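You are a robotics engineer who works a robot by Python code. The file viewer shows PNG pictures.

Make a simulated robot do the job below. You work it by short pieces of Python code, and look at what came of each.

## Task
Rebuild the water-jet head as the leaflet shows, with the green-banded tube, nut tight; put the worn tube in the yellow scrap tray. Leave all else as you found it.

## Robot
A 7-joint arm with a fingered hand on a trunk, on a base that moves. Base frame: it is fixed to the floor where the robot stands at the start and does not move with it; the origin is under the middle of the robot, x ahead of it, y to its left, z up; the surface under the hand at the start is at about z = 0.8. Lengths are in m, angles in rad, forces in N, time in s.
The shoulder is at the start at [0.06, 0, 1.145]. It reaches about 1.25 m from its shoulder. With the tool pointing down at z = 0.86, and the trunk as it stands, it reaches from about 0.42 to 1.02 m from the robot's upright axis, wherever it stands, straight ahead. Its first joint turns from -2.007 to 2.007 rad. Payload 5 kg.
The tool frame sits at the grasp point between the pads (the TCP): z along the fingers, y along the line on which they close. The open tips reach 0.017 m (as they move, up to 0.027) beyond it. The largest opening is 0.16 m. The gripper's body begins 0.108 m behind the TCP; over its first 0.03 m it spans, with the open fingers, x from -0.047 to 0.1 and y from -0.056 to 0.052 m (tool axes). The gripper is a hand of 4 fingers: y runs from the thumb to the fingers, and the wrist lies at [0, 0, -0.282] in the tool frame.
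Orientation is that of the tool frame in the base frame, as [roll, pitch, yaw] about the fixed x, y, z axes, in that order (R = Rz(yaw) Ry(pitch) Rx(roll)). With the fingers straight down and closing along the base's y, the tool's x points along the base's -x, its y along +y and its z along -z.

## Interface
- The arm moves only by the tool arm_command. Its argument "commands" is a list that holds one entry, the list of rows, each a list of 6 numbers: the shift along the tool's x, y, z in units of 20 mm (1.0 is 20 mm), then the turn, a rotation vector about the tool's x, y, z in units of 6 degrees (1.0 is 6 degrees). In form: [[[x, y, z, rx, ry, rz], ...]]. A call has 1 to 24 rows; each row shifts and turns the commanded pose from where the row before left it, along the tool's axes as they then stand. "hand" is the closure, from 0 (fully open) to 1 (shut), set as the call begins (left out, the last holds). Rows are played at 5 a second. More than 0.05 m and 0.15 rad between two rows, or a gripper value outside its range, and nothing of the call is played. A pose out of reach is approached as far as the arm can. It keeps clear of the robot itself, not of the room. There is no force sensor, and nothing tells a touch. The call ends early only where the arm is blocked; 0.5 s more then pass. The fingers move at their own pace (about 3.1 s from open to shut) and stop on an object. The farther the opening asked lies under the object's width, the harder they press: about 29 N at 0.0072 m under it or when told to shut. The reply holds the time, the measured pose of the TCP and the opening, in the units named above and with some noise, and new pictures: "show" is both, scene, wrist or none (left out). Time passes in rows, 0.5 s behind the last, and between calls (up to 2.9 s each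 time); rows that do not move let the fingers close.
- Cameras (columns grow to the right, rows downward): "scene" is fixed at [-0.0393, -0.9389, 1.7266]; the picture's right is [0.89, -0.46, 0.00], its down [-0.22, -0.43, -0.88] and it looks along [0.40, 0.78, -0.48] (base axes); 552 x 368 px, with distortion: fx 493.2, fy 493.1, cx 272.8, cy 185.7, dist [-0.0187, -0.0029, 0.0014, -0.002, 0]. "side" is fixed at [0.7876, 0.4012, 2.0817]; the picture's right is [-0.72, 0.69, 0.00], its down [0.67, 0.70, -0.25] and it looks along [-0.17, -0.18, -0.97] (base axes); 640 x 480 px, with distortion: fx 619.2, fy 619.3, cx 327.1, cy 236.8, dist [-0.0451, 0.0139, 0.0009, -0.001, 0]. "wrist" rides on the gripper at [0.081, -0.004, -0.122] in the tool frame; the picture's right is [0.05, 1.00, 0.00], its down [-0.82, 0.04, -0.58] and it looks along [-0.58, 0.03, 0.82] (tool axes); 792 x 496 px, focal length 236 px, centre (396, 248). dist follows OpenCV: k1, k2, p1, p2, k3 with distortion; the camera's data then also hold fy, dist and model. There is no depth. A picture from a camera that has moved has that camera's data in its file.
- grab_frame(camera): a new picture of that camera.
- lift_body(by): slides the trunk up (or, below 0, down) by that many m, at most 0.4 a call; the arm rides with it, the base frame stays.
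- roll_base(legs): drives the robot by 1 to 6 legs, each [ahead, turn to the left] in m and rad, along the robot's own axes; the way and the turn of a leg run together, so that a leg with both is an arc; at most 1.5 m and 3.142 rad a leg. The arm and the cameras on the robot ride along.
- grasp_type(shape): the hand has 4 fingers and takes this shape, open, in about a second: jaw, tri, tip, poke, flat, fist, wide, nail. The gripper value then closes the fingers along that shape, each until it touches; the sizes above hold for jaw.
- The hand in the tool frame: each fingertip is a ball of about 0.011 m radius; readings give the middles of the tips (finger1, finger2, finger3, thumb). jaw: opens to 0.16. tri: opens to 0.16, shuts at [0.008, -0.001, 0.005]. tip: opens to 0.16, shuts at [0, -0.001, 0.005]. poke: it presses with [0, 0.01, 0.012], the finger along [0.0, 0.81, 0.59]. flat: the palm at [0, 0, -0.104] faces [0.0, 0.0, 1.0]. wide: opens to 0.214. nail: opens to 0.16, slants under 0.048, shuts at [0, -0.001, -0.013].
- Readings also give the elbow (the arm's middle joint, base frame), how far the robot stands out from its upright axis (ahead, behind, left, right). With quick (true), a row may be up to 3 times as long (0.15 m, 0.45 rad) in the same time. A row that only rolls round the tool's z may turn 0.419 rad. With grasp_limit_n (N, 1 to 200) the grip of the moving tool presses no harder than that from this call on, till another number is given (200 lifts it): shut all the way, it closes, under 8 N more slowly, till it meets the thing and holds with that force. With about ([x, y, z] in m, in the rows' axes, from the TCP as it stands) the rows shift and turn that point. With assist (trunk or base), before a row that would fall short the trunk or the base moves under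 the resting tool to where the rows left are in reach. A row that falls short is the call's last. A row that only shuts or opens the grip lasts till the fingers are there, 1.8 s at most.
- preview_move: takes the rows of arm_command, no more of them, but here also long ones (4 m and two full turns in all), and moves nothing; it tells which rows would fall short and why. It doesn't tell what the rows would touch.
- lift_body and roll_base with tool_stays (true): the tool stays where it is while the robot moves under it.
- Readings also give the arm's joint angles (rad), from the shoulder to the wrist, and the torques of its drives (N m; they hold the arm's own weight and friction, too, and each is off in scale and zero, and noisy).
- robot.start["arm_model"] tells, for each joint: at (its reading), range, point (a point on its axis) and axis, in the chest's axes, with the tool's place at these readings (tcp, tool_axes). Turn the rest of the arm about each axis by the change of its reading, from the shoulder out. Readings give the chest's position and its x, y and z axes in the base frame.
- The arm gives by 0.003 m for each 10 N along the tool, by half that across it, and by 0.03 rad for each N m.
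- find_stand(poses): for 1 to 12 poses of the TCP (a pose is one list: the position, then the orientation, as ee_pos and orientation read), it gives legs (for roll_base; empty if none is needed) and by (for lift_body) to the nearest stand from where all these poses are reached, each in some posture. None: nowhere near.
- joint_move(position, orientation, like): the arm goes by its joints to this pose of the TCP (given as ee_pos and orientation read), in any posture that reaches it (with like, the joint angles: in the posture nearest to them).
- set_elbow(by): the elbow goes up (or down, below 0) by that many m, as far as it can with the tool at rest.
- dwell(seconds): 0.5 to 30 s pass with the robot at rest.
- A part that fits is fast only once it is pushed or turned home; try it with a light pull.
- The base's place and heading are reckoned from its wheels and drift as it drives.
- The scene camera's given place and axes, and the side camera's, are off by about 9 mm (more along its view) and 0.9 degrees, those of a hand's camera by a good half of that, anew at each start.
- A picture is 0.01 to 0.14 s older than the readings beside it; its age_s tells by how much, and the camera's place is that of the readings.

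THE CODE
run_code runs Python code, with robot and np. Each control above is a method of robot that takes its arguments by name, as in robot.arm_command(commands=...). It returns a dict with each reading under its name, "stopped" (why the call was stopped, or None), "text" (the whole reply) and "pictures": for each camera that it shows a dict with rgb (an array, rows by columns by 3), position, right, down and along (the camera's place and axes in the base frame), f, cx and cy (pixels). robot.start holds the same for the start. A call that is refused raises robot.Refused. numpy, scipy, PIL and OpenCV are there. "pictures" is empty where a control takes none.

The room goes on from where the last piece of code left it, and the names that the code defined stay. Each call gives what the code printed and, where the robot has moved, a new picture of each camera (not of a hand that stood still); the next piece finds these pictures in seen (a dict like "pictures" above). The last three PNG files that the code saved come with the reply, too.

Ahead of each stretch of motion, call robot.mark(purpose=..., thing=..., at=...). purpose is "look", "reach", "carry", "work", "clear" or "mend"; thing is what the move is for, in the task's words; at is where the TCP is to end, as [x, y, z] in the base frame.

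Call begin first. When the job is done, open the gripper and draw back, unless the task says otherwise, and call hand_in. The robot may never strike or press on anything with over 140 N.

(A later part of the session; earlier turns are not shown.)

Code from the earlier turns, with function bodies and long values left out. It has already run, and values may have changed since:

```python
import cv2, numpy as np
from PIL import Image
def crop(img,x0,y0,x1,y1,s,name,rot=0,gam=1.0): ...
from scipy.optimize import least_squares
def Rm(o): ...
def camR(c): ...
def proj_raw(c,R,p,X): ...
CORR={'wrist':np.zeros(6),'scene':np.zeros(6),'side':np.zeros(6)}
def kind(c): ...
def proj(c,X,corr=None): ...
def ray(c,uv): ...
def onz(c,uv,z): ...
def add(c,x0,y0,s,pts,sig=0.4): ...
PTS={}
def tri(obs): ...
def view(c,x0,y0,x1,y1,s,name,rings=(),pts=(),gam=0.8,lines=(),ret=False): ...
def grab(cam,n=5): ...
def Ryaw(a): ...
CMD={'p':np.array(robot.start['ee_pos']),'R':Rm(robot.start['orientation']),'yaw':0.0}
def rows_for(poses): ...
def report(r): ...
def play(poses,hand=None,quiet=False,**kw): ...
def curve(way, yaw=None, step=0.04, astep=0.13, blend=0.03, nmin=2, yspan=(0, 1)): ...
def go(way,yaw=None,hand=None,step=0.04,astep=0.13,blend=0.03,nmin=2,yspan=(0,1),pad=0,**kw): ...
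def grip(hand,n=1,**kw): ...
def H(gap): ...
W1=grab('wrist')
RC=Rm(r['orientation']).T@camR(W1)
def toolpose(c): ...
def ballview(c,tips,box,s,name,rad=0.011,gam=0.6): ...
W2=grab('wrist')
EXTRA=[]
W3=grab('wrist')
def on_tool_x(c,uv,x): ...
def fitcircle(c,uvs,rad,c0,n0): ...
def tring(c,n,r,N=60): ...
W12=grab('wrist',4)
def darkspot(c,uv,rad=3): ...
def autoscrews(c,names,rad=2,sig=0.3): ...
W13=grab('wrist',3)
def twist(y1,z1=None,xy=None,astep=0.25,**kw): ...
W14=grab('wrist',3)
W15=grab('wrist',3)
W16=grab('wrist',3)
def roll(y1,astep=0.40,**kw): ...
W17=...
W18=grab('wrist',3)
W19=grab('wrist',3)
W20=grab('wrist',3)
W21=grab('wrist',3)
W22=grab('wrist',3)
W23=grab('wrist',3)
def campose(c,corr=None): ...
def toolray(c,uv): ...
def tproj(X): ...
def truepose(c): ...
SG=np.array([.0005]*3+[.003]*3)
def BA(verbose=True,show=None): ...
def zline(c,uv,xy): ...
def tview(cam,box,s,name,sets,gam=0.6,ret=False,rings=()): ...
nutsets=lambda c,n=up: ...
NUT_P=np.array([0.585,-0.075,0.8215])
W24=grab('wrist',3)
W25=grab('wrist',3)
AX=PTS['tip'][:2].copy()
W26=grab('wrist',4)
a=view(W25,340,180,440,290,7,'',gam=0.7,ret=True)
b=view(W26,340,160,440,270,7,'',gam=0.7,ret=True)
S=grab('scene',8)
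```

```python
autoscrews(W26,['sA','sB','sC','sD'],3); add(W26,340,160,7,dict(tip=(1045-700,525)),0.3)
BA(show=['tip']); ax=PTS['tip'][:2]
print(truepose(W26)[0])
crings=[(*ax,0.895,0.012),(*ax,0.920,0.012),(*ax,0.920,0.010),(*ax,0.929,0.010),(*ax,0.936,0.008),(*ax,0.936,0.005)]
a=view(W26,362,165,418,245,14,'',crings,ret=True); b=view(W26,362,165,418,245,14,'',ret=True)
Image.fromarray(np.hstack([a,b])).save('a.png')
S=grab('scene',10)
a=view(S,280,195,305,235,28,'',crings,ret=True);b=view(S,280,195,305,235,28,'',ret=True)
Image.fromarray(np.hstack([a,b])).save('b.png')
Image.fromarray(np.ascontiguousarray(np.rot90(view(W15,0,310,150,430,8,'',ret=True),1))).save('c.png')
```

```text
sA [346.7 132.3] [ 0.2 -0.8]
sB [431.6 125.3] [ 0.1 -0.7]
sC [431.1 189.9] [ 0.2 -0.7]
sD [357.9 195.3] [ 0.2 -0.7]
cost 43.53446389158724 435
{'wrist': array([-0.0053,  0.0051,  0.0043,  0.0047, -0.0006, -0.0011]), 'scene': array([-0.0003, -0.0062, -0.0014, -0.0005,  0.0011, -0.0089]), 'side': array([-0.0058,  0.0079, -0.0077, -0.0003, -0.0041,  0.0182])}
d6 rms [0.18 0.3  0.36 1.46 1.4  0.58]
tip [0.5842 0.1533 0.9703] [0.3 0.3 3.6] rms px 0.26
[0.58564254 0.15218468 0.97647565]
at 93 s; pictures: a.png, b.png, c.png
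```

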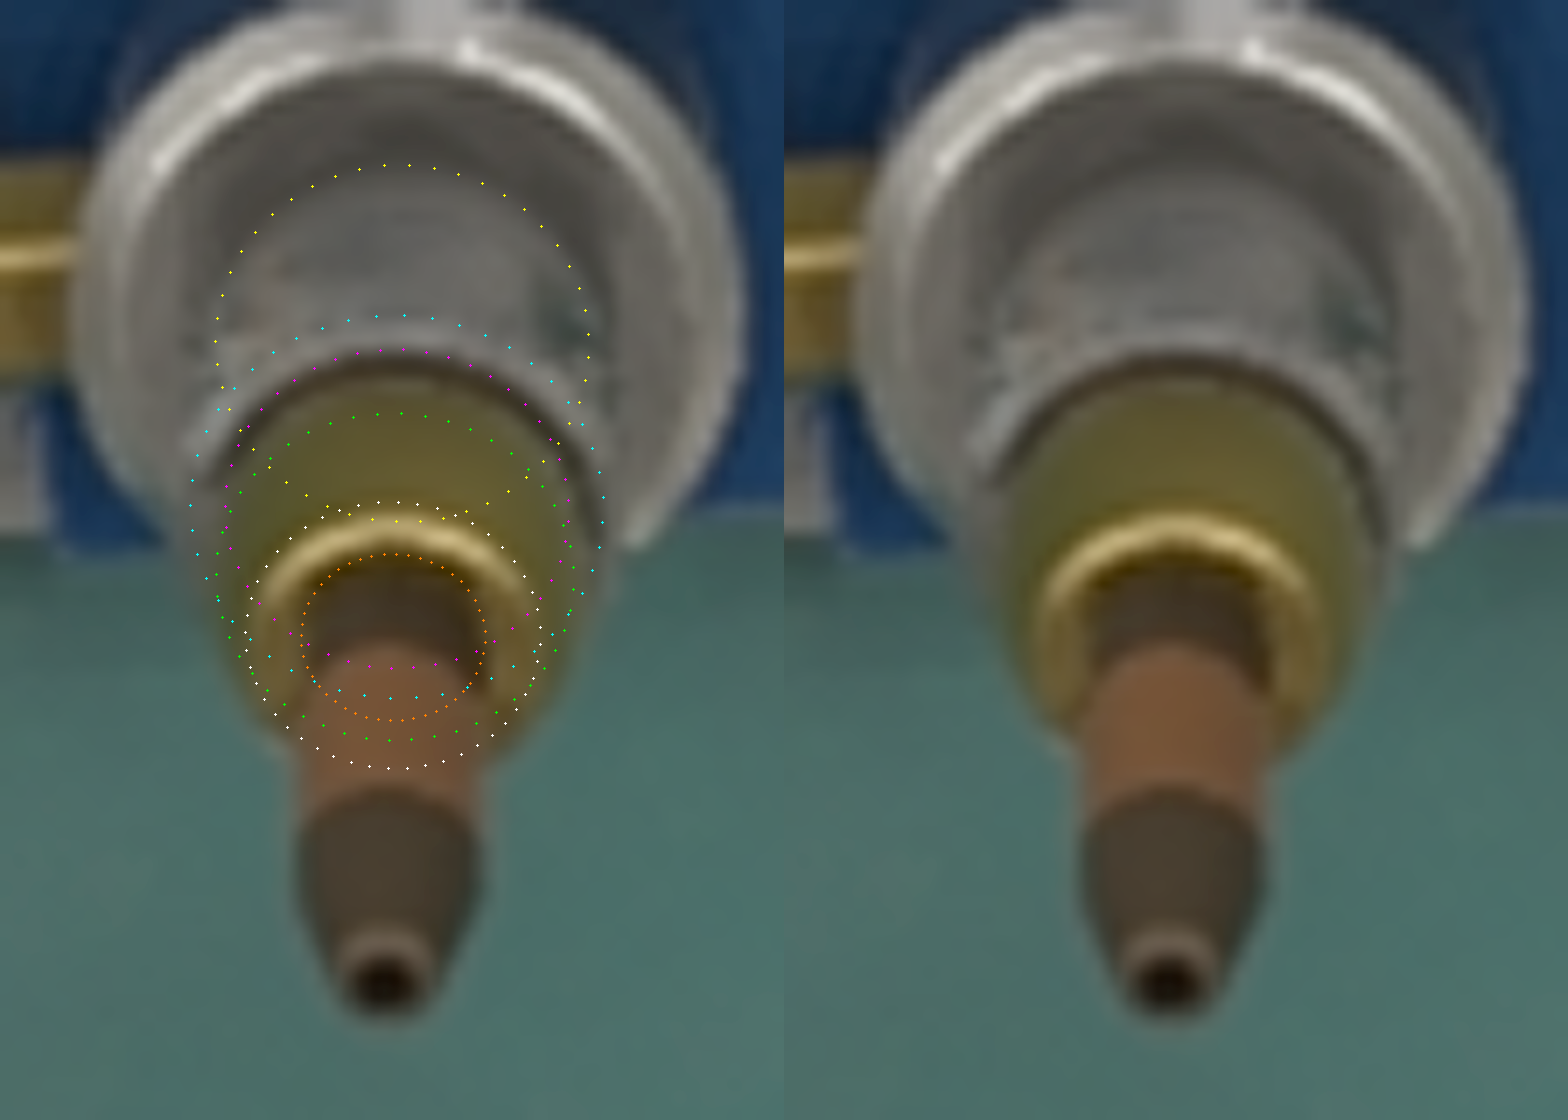

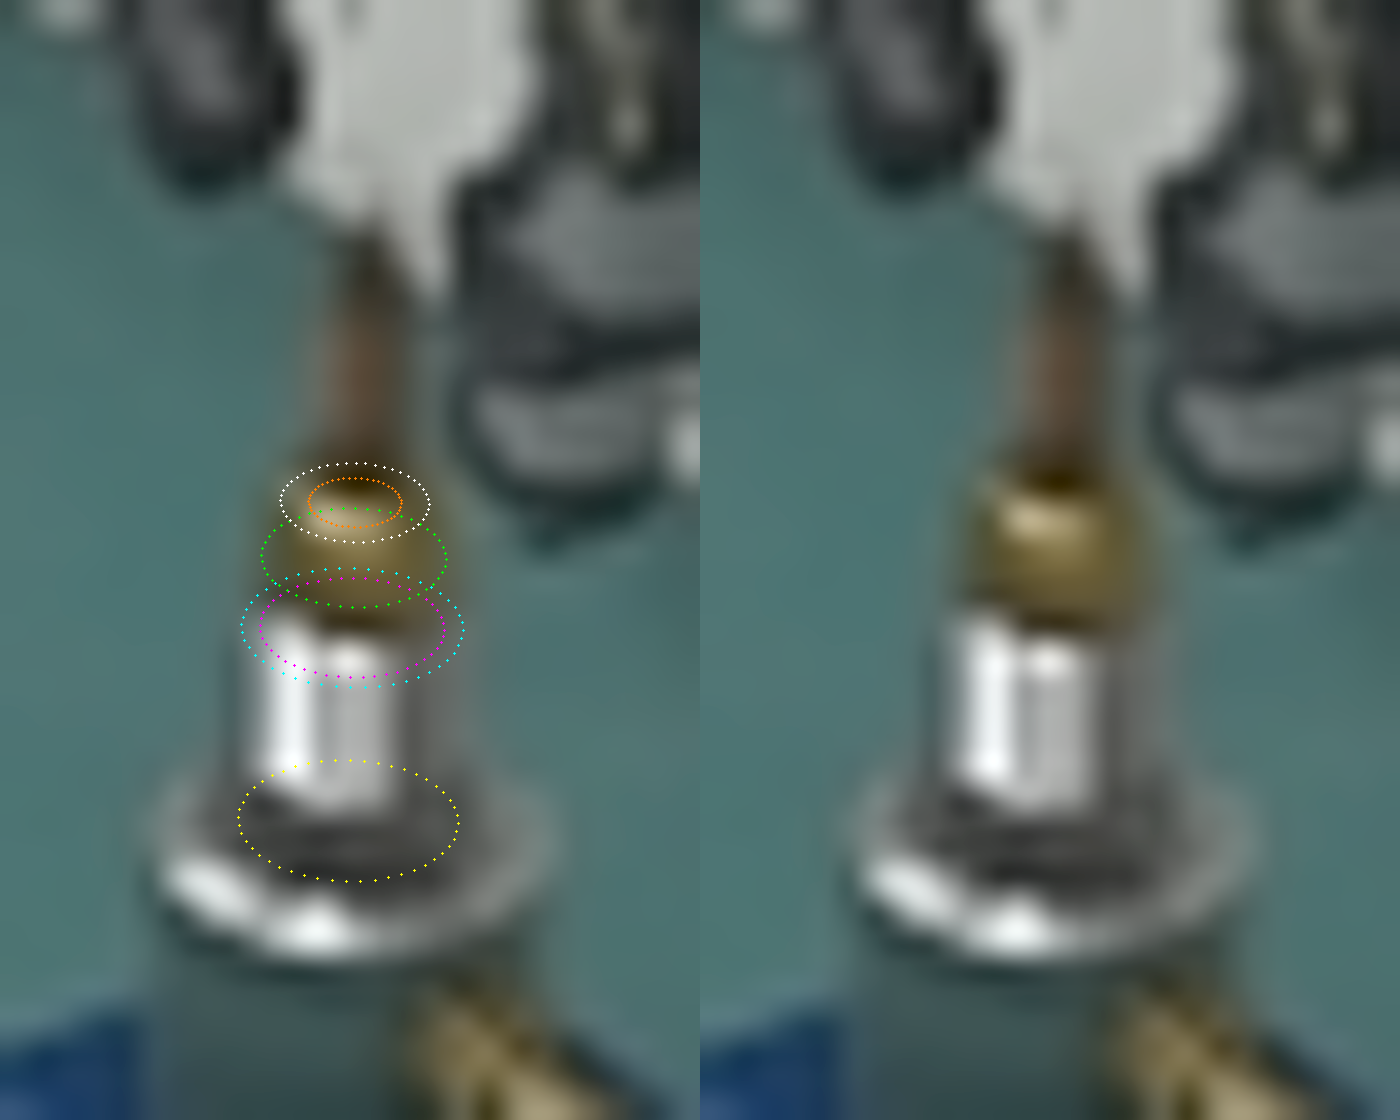

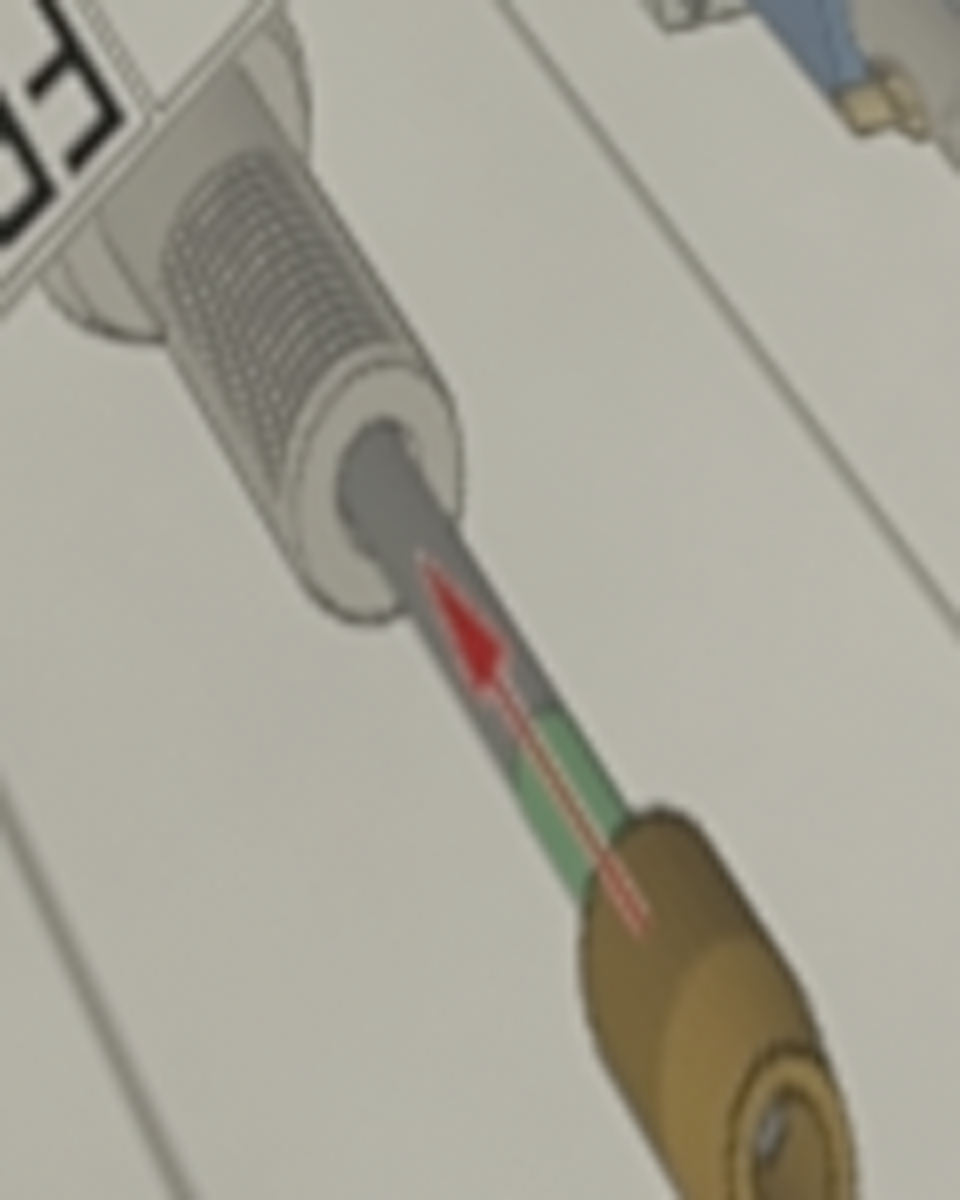

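```python
def balls(tips,rads):
    o,_=toolray(W1,(0,0)); out=[]
    for T,rad in zip(tips,rads):
        X=np.array(T); d=X-o; L=np.linalg.norm(d); out.append(tring(X,d/L,rad/np.sqrt(1-(rad/L)**2)))
    return out
tips=[[0.03,0.0512,0.0062],[0,0.0512,0.0062],[-0.03,0.0512,0.0062],[0,-0.0527,0.0038]]
tview(W1,(270,160,535,305),6,'a.png',balls(tips,[0.0107]*3+[0.0127]))
tview(W26,(290,190,490,290),8,'b.png',balls([[0,0.0372,0.006],[0,-0.0384,0.004]],[0.0107,0.0127]))
```

```text
at 93 s; pictures: a.png, b.png
```

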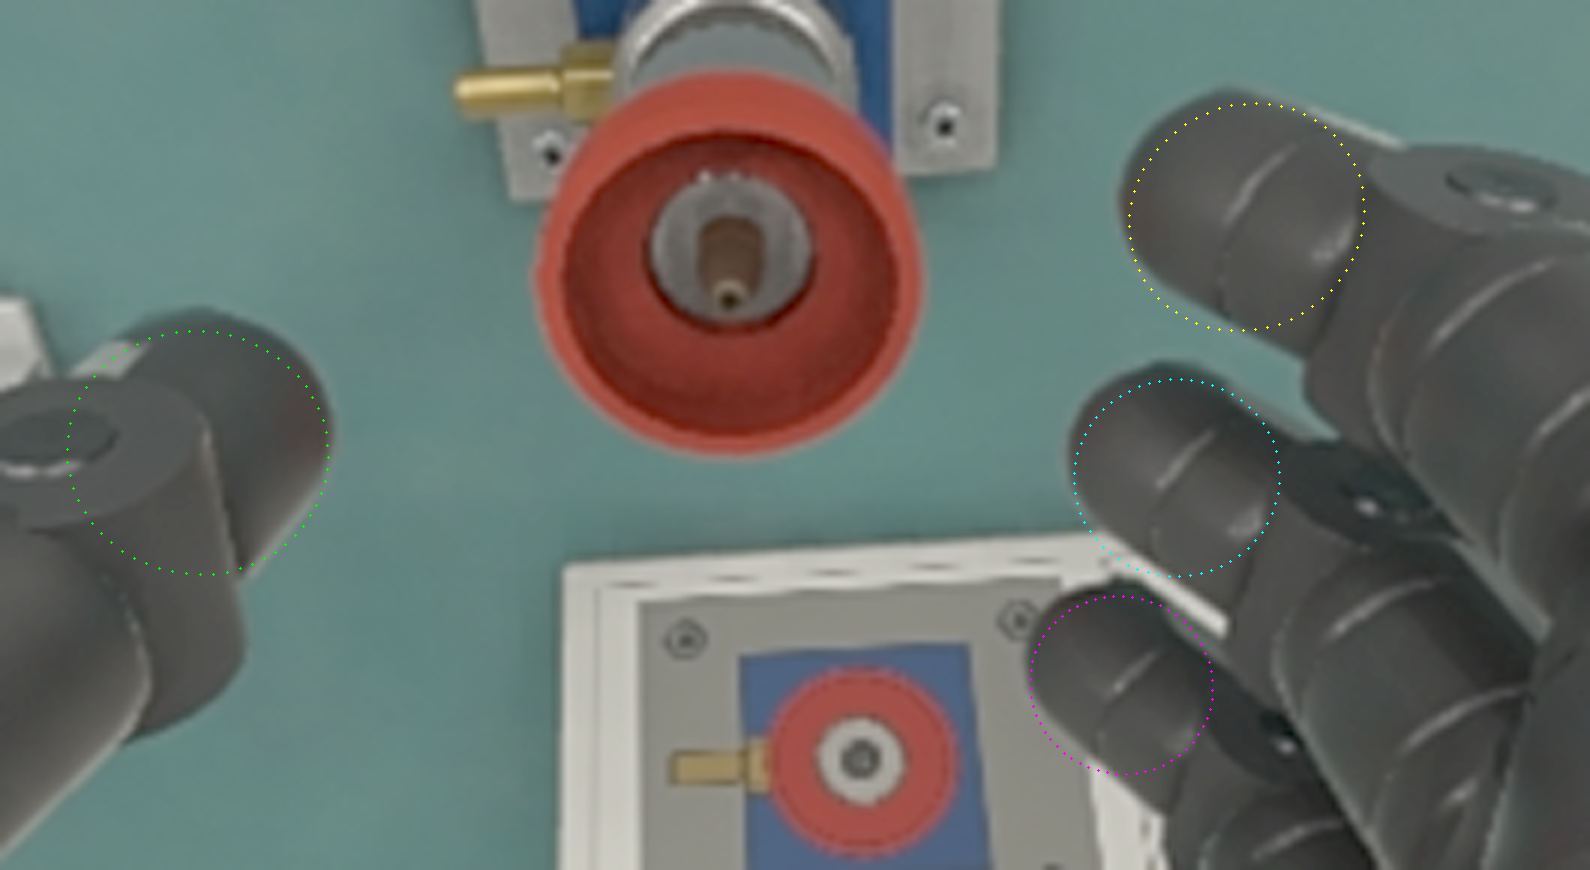

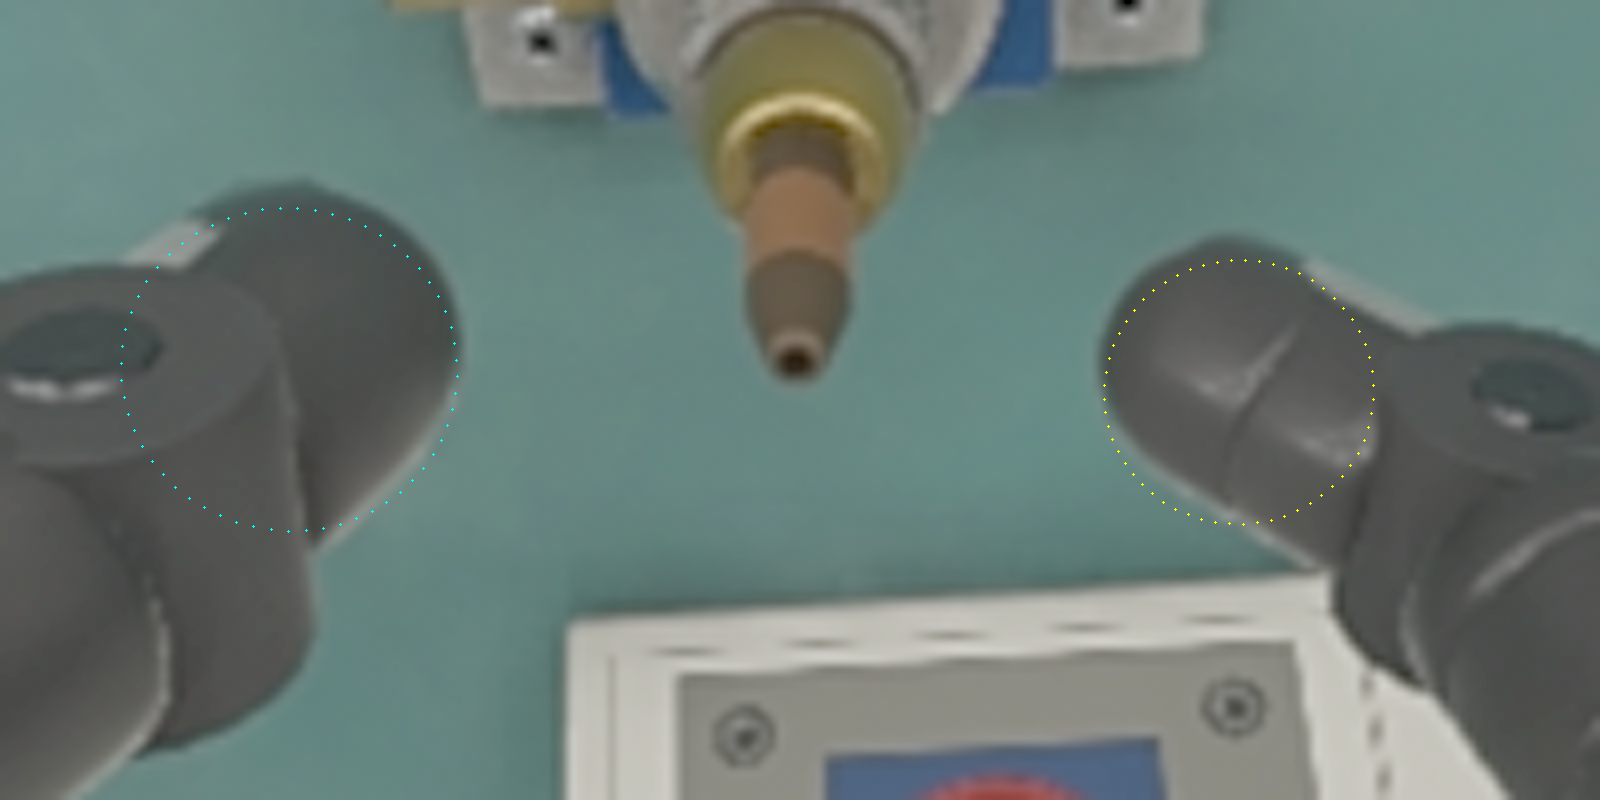

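```python
EXTRA.append(lambda corr,X:(np.mean([X(n)[2] for n in ['pA','pB','pC','pD']])-0.8104)/0.0001)
BA(show=['tip','gt','r1','b1']); AX=PTS['tip'][:2].copy(); ax=AX
def resect(c,names=('sA','sB','sC','sD'),rad=3,extra=()):
    # small pose correction of one wrist picture from the plate's screws
    c['d6']=np.zeros(6); ob=[]
    for n in names:
        p=proj(c,PTS[n])[0]; q=darkspot(c,p,rad); ob.append((PTS[n],q))
    ob+=list(extra); X=np.array([o[0] for o in ob]); U=np.array([o[1] for o in ob])
    def res(d):
        cr=dict(CORR); cr[id(c)]=d; return np.r_[((proj(c,X,cr)-U)/0.2).ravel(),d/SG]
    s=least_squares(res,np.zeros(6),loss='soft_l1',x_scale=1e-3); c['d6']=s.x
    p,R=truepose(c); print('resect rms px',np.round(np.sqrt(np.mean((s.fun[:-6]*0.2)**2)),2),'TCP',np.round(p,4),'tilt',np.round(R[:2,2],4),'cmd',np.round(CMD['p'],4)); return p,R
r=go([[AX[0]-0.0005,AX[1]-0.0003,0.9372]],hand=H(0.032),step=0.015)
W27=grab('wrist',3); p,R=resect(W27,('sA','sB','sC'))
crings=[(*ax,0.924,0.0125),(*ax,0.932,0.010),(*ax,0.939,0.0075)]
tview(W27,(310,170,470,300),8,'a.png',[],rings=crings)
```

```text
cost 43.71936824577611 436
{'wrist': array([-0.0055,  0.0051,  0.0042,  0.0047,  0.0006, -0.0028]), 'scene': array([ 0.0007, -0.0063, -0.0019, -0.0005,  0.0007, -0.0093]), 'side': array([-0.0055,  0.0079, -0.0077, -0.0003, -0.0043,  0.0166])}
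d6 rms [0.18 0.3  0.36 1.47 1.4  0.58]
tip [0.5842 0.1533 0.9724] [0.3 0.3 0.9] rms px 0.27
gt [ 0.7092 -0.0516  0.8809] [1.2 1.3 1.1] rms px 0.21
r1 [ 0.7109 -0.177   0.8293] [1.4 1.7 1.1] rms px 0.13
b1 [ 0.6951 -0.1787  0.8042] [1.4 1.7 1.2] rms px 0.14
t 94.0 stop None pos [0.5862 0.1534 0.9386] err mm [2.5 0.4 1.4] rot err [ 0.0006  0.002  -0.0046] gap 0.0301
   tips [[0.03, 0.1228, -0.0134], [0.0, 0.019, 0.0036], [-0.0303, 0.122, -0.0125], [0.0003, -0.0249, 0.0026]]
   q [0.162, 0.501, 0.538, 2.103, -0.422, 0.642, -0.902] tau [0.84, -31.13, 7.31, -11.19, 0.1, -0.31, -0.05]
resect rms px 0.06 TCP [0.5851 0.1545 0.9387] tilt [ 0.0016 -0.002 ] cmd [0.5837 0.153  0.9372]
at 94 s; pictures: scene, wrist, side, a.png
```

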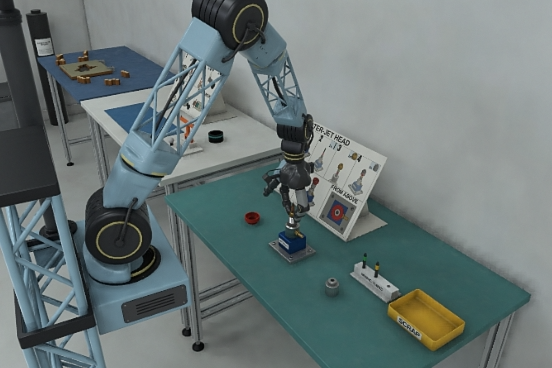

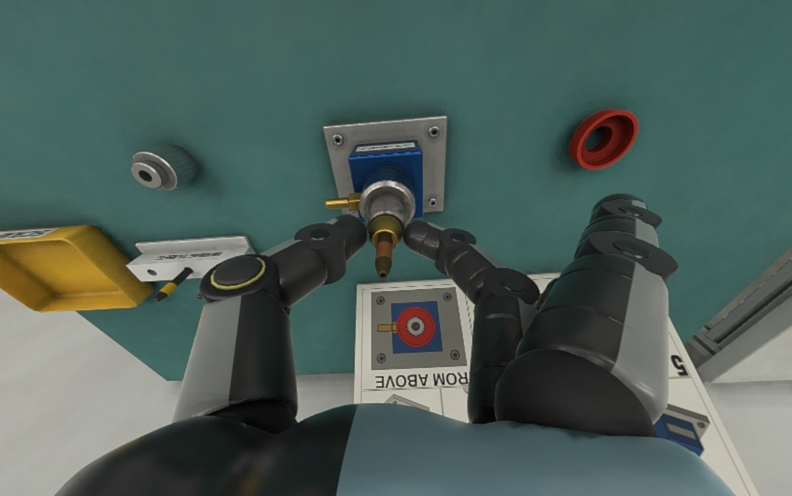

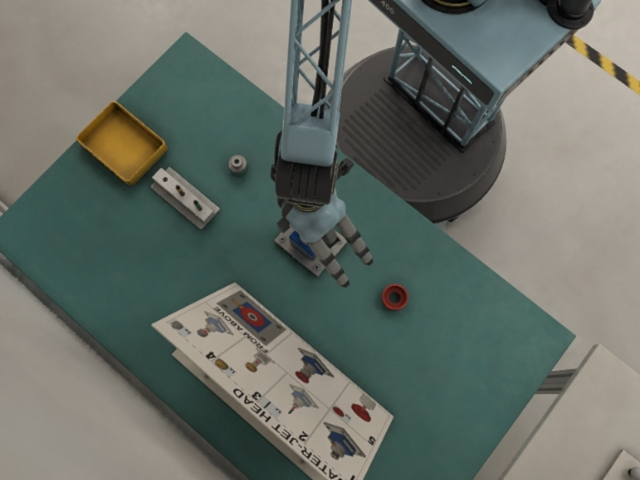

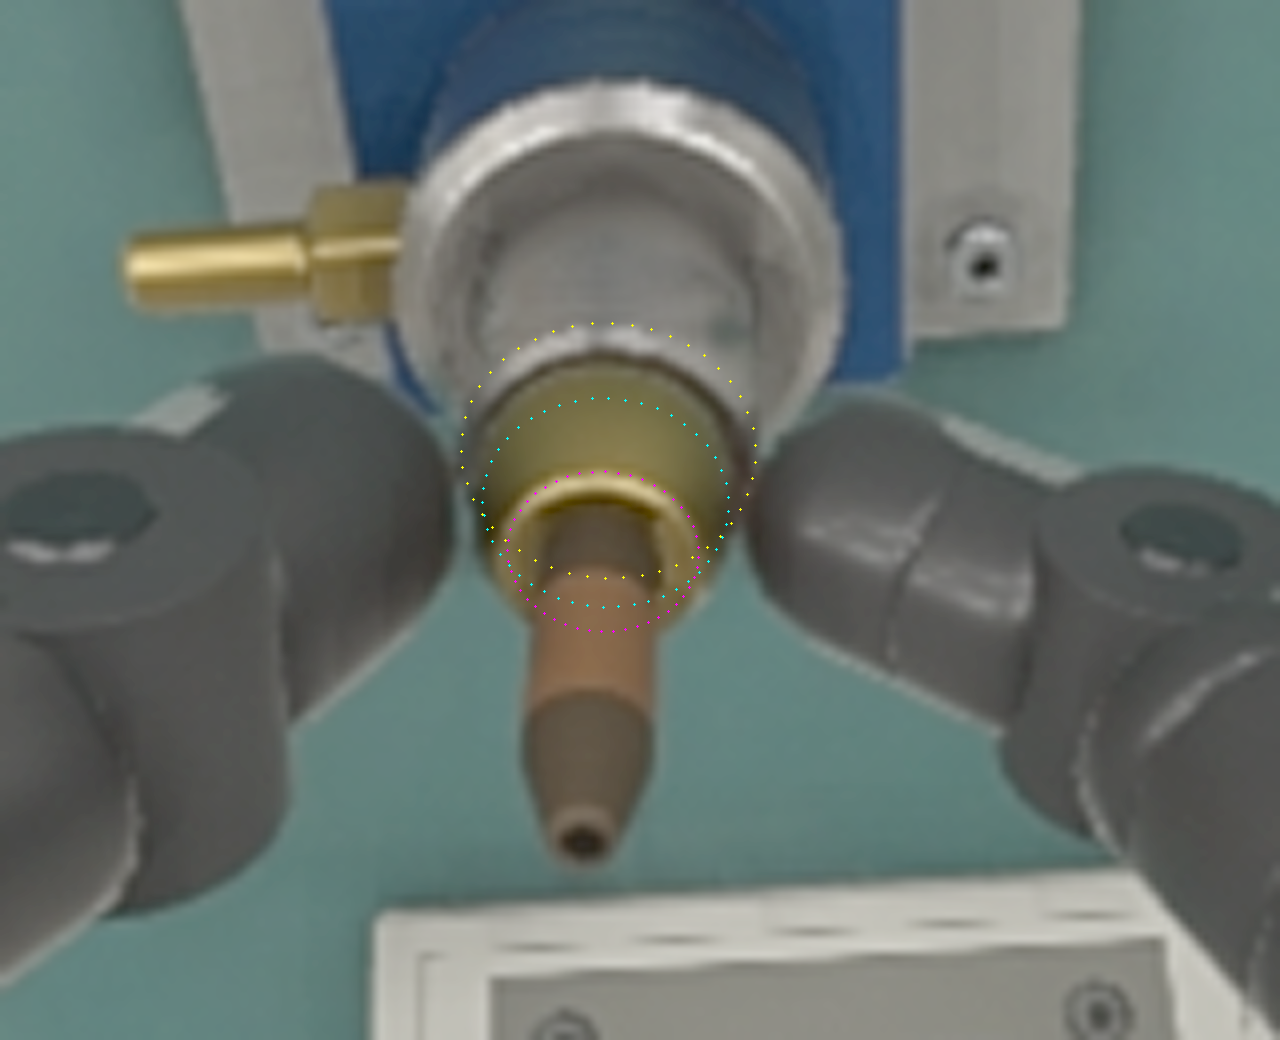

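```python
r=go([CMD['p']+[-0.0008,0.0003,-0.0025]],step=0.004)
r=grip(1.0,1,grasp_limit_n=10)
W28=grab('wrist',3); p,R=resect(W28,('sA','sB','sC'))
tview(W28,(310,170,470,300),8,'a.png',[],rings=crings)
```

```text
t 94.7 stop None pos [0.5844 0.1555 0.9361] err mm [1.5 2.2 1.4] rot err [ 0.0006 -0.     -0.0026] gap 0.0311
   tips [[0.0302, 0.1232, -0.0155], [-0.0004, 0.0272, 0.0059], [-0.0303, 0.122, -0.0125], [0.0, -0.0289, 0.0038]]
   q [0.159, 0.504, 0.534, 2.107, -0.426, 0.635, -0.897] tau [0.33, -31.36, 6.88, -11.16, 0.14, -0.17, 0.01]
t 96.6 stop None pos [0.5843 0.1544 0.936 ] err mm [1.4 1.1 1.3] rot err [ 0.0006 -0.     -0.0046] gap 0.0215
   tips [[0.0297, 0.1, 0.0025], [0.0005, 0.0203, 0.0058], [-0.0298, 0.1013, 0.0015], [-0.0002, -0.0219, 0.0038]]
   q [0.159, 0.504, 0.532, 2.107, -0.426, 0.635, -0.897] tau [0.04, -29.6, 7.16, -10.91, 0.27, -0.3, -0.05]
resect rms px 0.06 TCP [0.5844 0.1542 0.9354] tilt [-0.0007 -0.0033] cmd [0.5829 0.1533 0.9347]
at 97 s; pictures: scene, wrist, side, a.png
```

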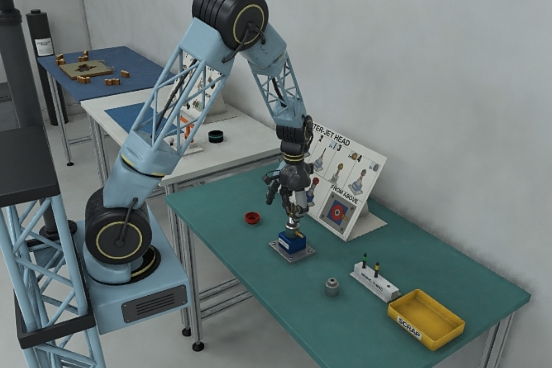

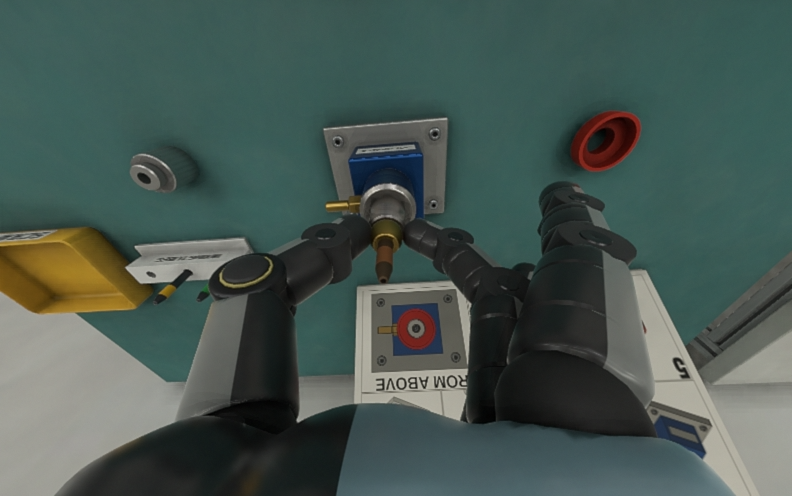

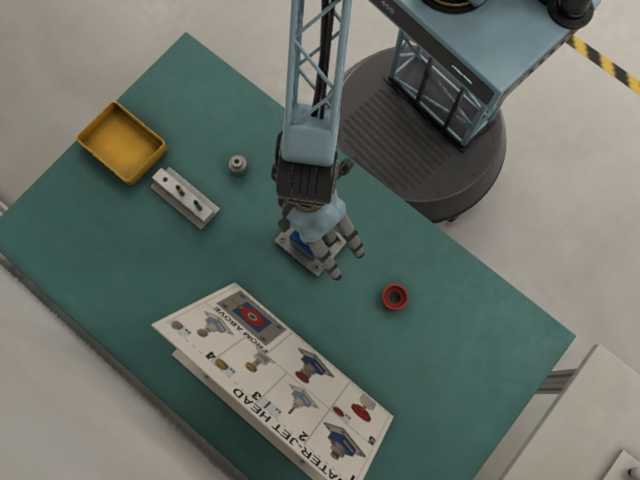

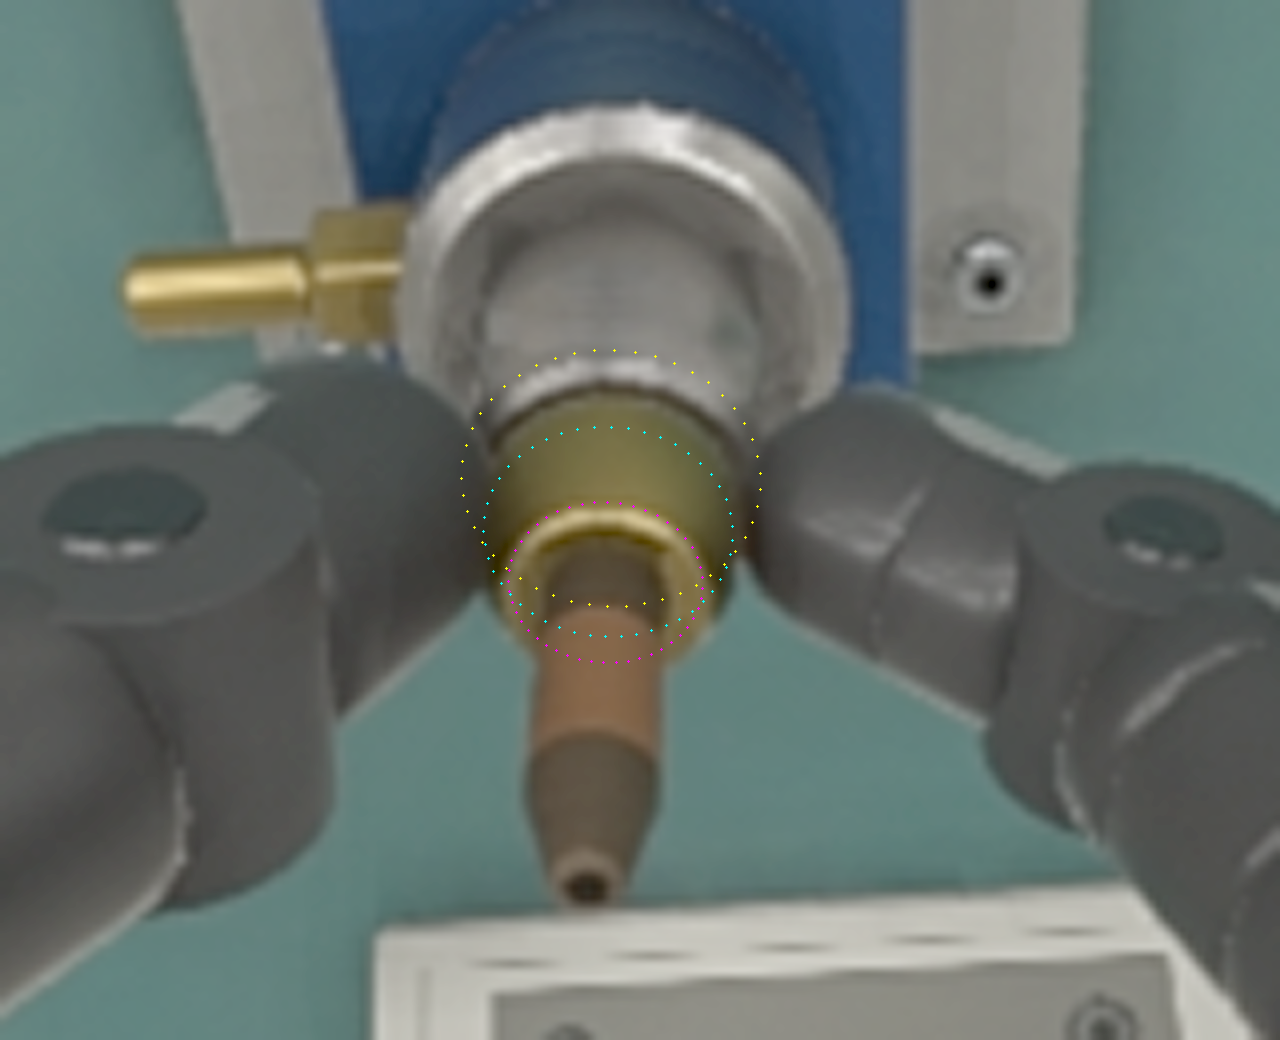

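```python
robot.mark(purpose='carry',thing='collet',at=[0.505,-0.075,0.815])
p0=CMD['p'].copy()
r=play([(p0+[0,0,dz],Ryaw(0)) for dz in (0.001,0.002,0.003,0.004,0.006,0.009,0.013)])
W29=grab('wrist',3); p,R=resect(W29,('sA','sB','sC'))
tview(W29,(310,170,470,300),8,'a.png',[],rings=crings)
```

```text
t 98.4 stop None pos [0.5842 0.1535 0.948 ] err mm [1.3 0.2 0.3] rot err [ 0.0006 -0.     -0.0026] gap 0.0158
   tips [[0.0298, 0.0959, 0.0046], [0.0005, 0.0165, 0.0057], [-0.0297, 0.1024, 0.0007], [0.0, -0.0186, 0.0026]]
   q [0.173, 0.483, 0.548, 2.103, -0.407, 0.658, -0.915] tau [0.58, -29.83, 7.01, -12.0, 0.26, -0.18, -0.01]
resect rms px 0.04 TCP [0.5843 0.154  0.9482] tilt [ 0.0005 -0.0018] cmd [0.5829 0.1533 0.9477]
at 98 s; pictures: scene, wrist, side, a.png
```

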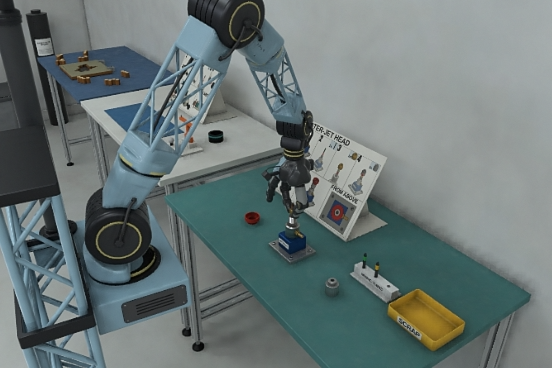

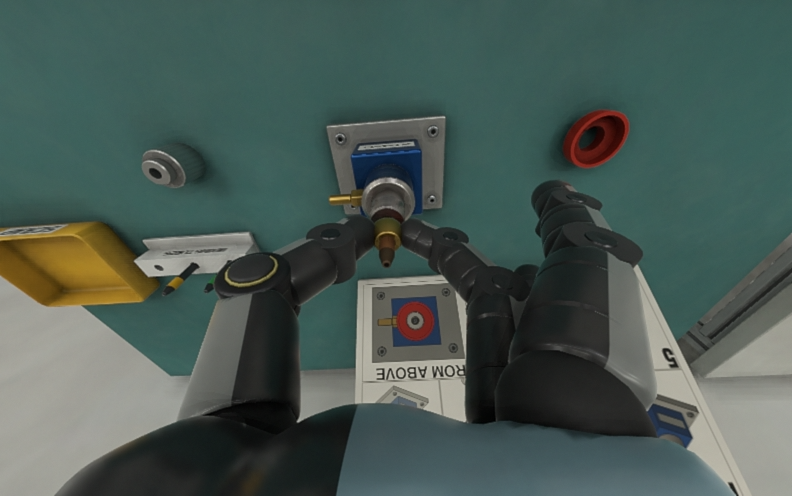

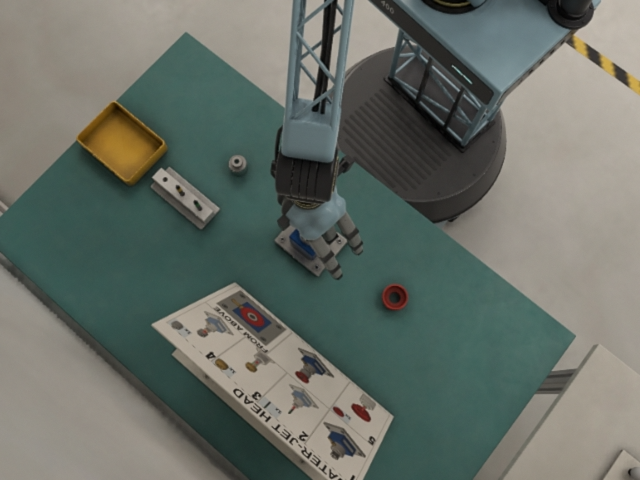

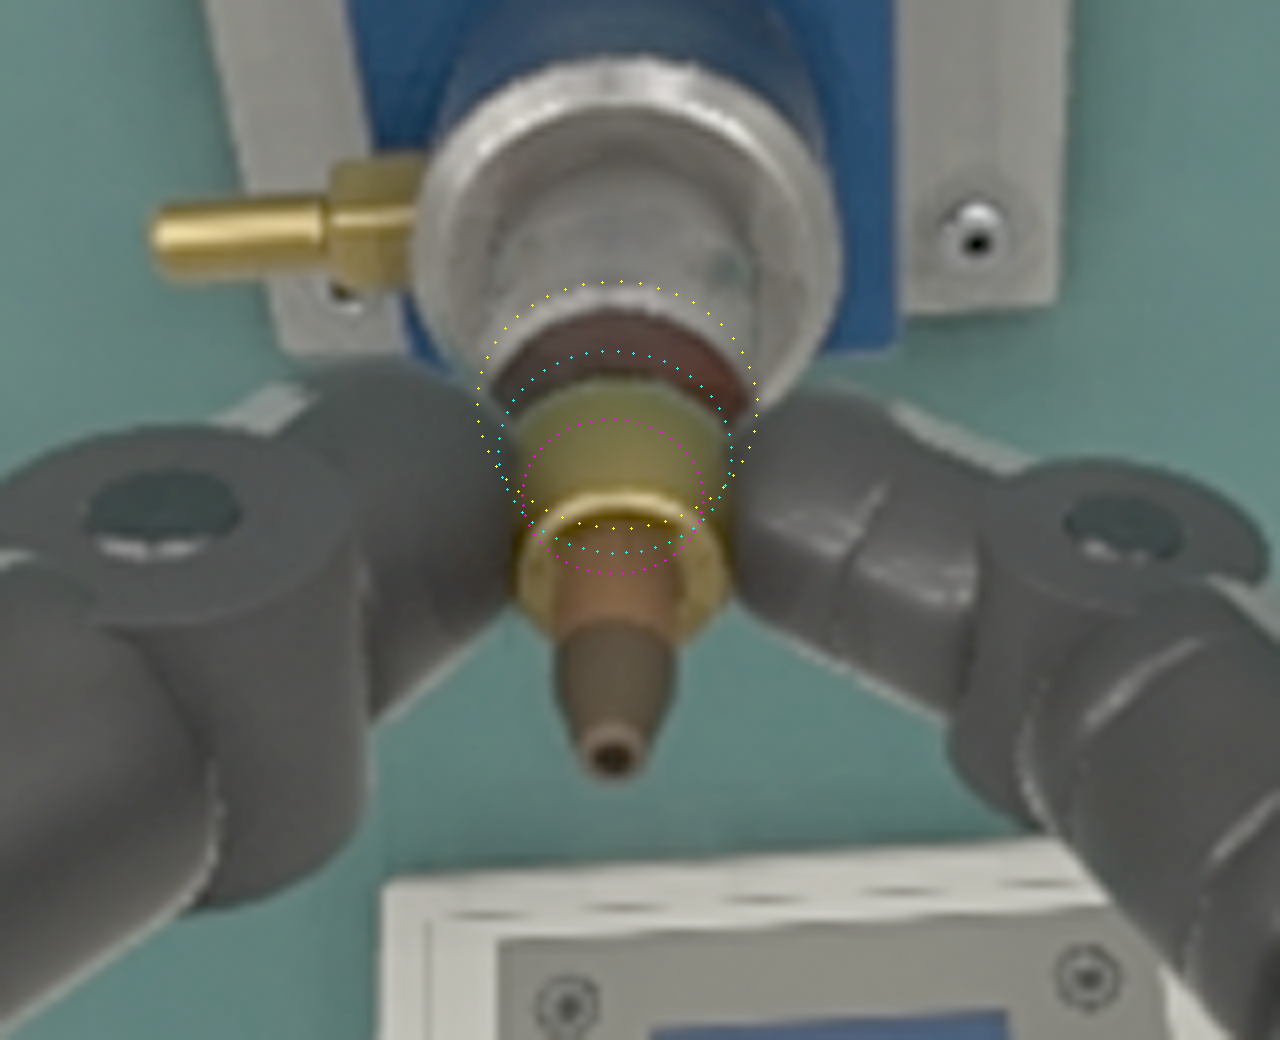

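```python
print(proj(W29,PTS['tip']),(310+613/8,170+757/8))
r=go([[p0[0],p0[1],1.0]],step=0.012)
W30=grab('wrist',3); p,R=resect(W30,('sA','sB','sC','sD'))
tview(W30,(330,150,450,280),9,'a.png',[],rings=[(*ax,0.924,0.0125),(*ax,0.9724,0.002)])
S=grab('scene',8); view(S,270,175,315,245,16,'b.png',[(*ax,0.924,0.0125),(*ax,0.9724,0.002)])
```

```text
[[385.03991702 264.47702671]] (386.625, 264.625)
t 100.1 stop None pos [0.5846 0.1518 1.0012] err mm [ 1.7 -1.5  1.2] rot err [ 0.0006 -0.     -0.0026] gap 0.0158
   tips [[0.0298, 0.095, 0.0039], [0.0005, 0.0165, 0.0057], [-0.0292, 0.0988, 0.0026], [0.0, -0.0186, 0.0026]]
   q [0.223, 0.405, 0.602, 2.077, -0.332, 0.752, -0.981] tau [0.67, -27.36, 6.87, -13.14, 0.25, -0.12, -0.04]
resect rms px 0.04 TCP [0.5846 0.1527 1.0001] tilt [0.0018 0.0012] cmd [0.5829 0.1533 1.    ]
at 100 s; pictures: scene, wrist, side, a.png, b.png
```

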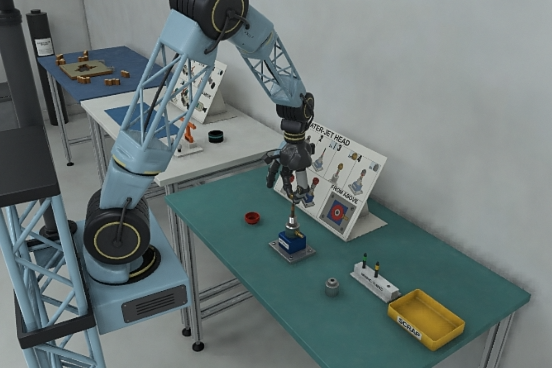

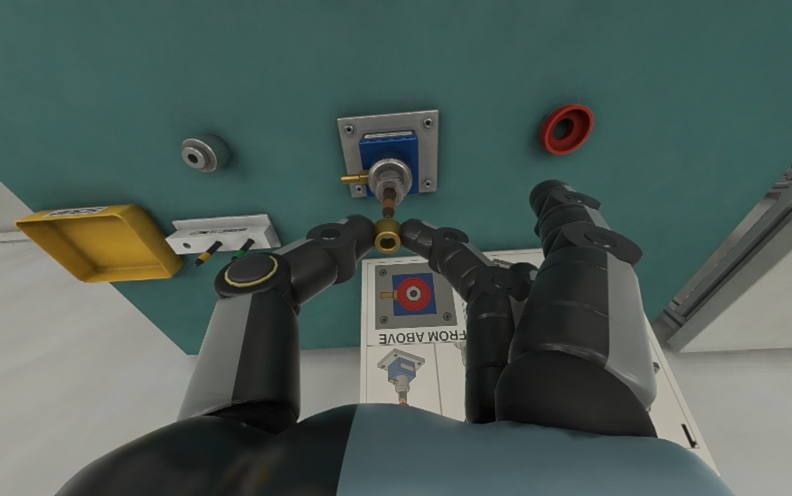

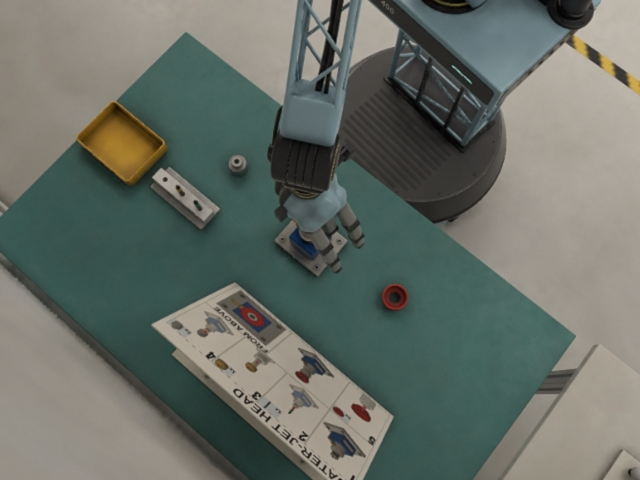

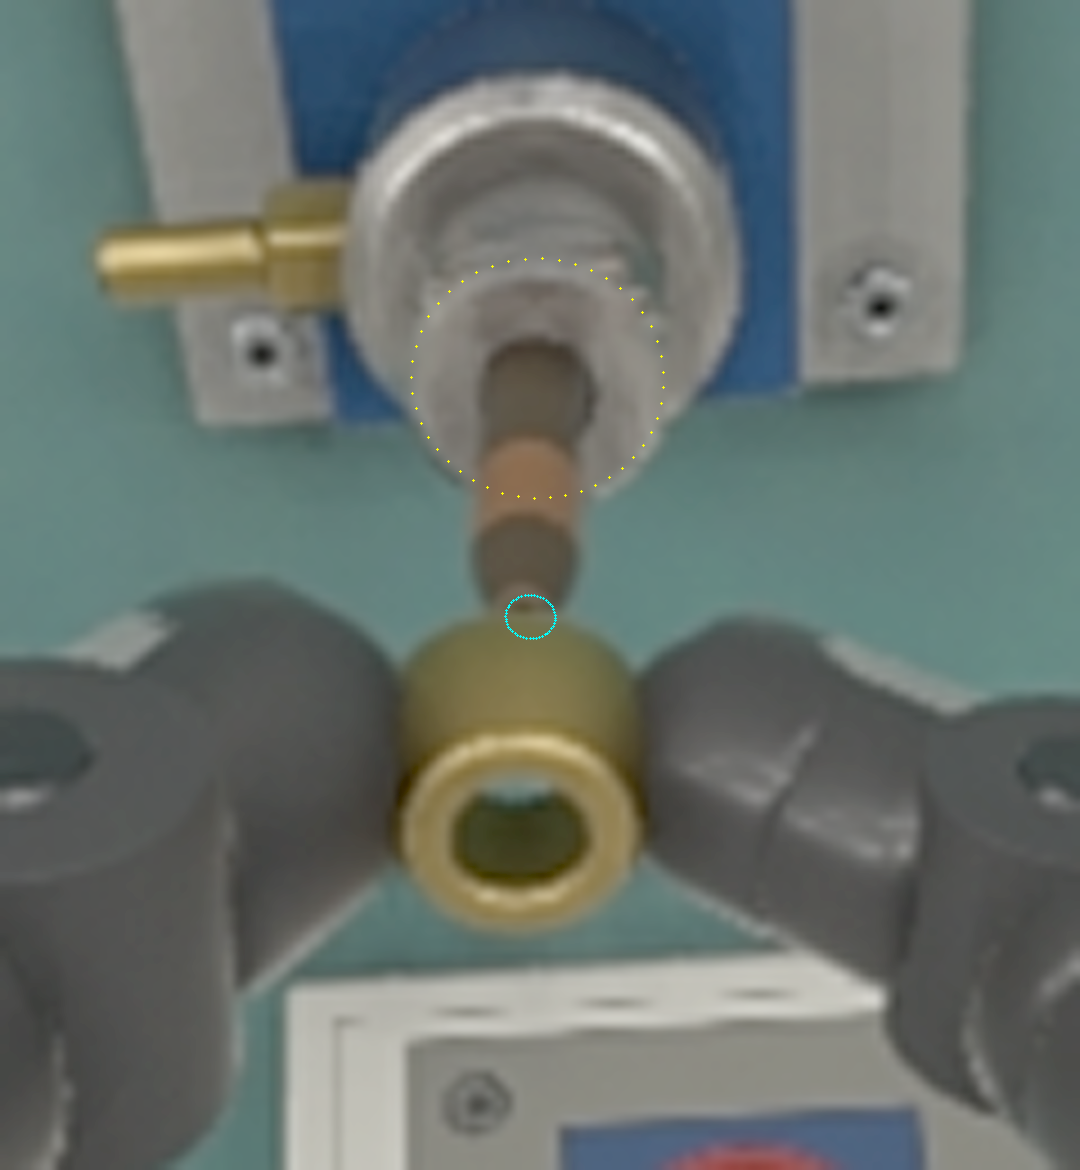

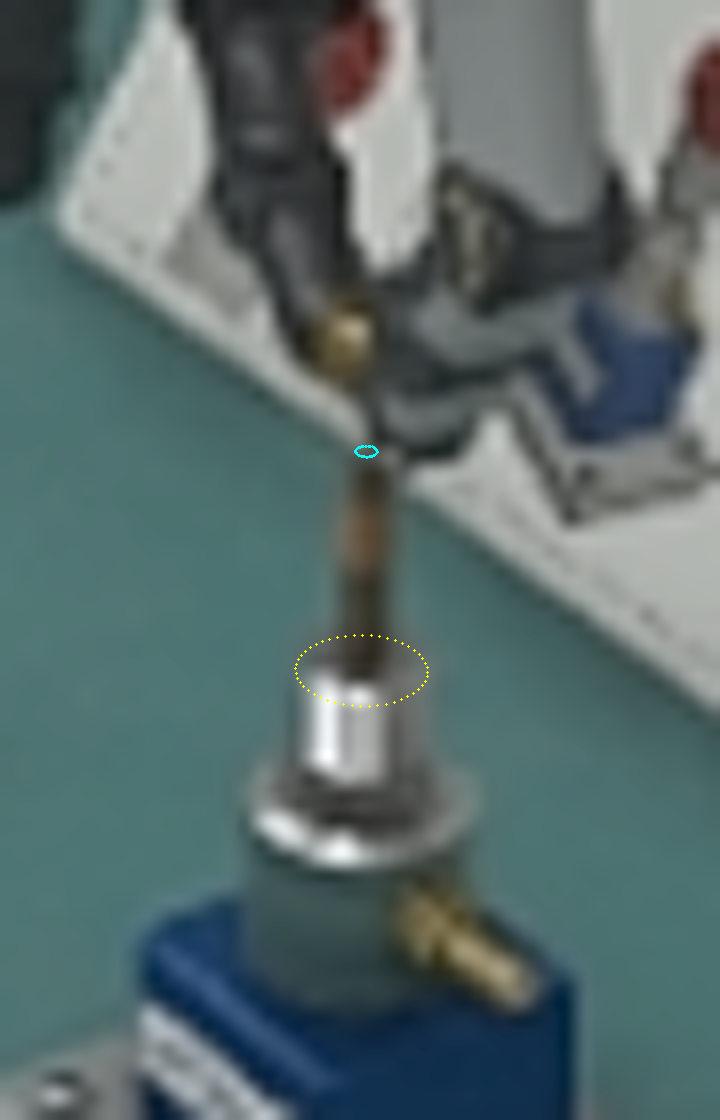

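```python
COL_P=np.array([0.505,-0.075,0.8165])
robot.mark(purpose='carry',thing='collet',at=COL_P.tolist())
r=go([[0.525,-0.03,1.005],[0.505,-0.075,0.93],[0.505,-0.075,0.826]],step=0.035,blend=0.06)
r=go([COL_P],step=0.005)
W31=grab('wrist',3)
view(W31,330,170,450,280,9,'a.png')
```

```text
t 103.1 stop None pos [ 0.507  -0.075   0.8261] err mm [2.  0.  0.1] rot err [ 0.0026 -0.     -0.0046] gap 0.0158
   tips [[0.0298, 0.095, 0.0039], [0.0005, 0.0165, 0.0057], [-0.0292, 0.0988, 0.0026], [0.0, -0.0186, 0.0026]]
   q [0.417, 0.579, 0.281, 2.342, -0.572, 0.281, -1.19] tau [0.22, -31.38, 3.81, -6.5, 0.08, -0.22, 0.01]
t 104.1 stop None pos [ 0.5075 -0.0752  0.8177] err mm [ 2.5 -0.2  1.2] rot err [-0.0006  0.     -0.0026] gap 0.0157
   tips [[0.0298, 0.095, 0.0039], [0.0005, 0.0165, 0.0057], [-0.0292, 0.0988, 0.0026], [0.0, -0.0186, 0.0026]]
   q [0.398, 0.593, 0.26, 2.34, -0.585, 0.265, -1.18] tau [0.11, -28.97, 3.93, -5.73, 0.11, -0.45, -0.02]
at 104 s; pictures: scene, wrist, side, a.png
```

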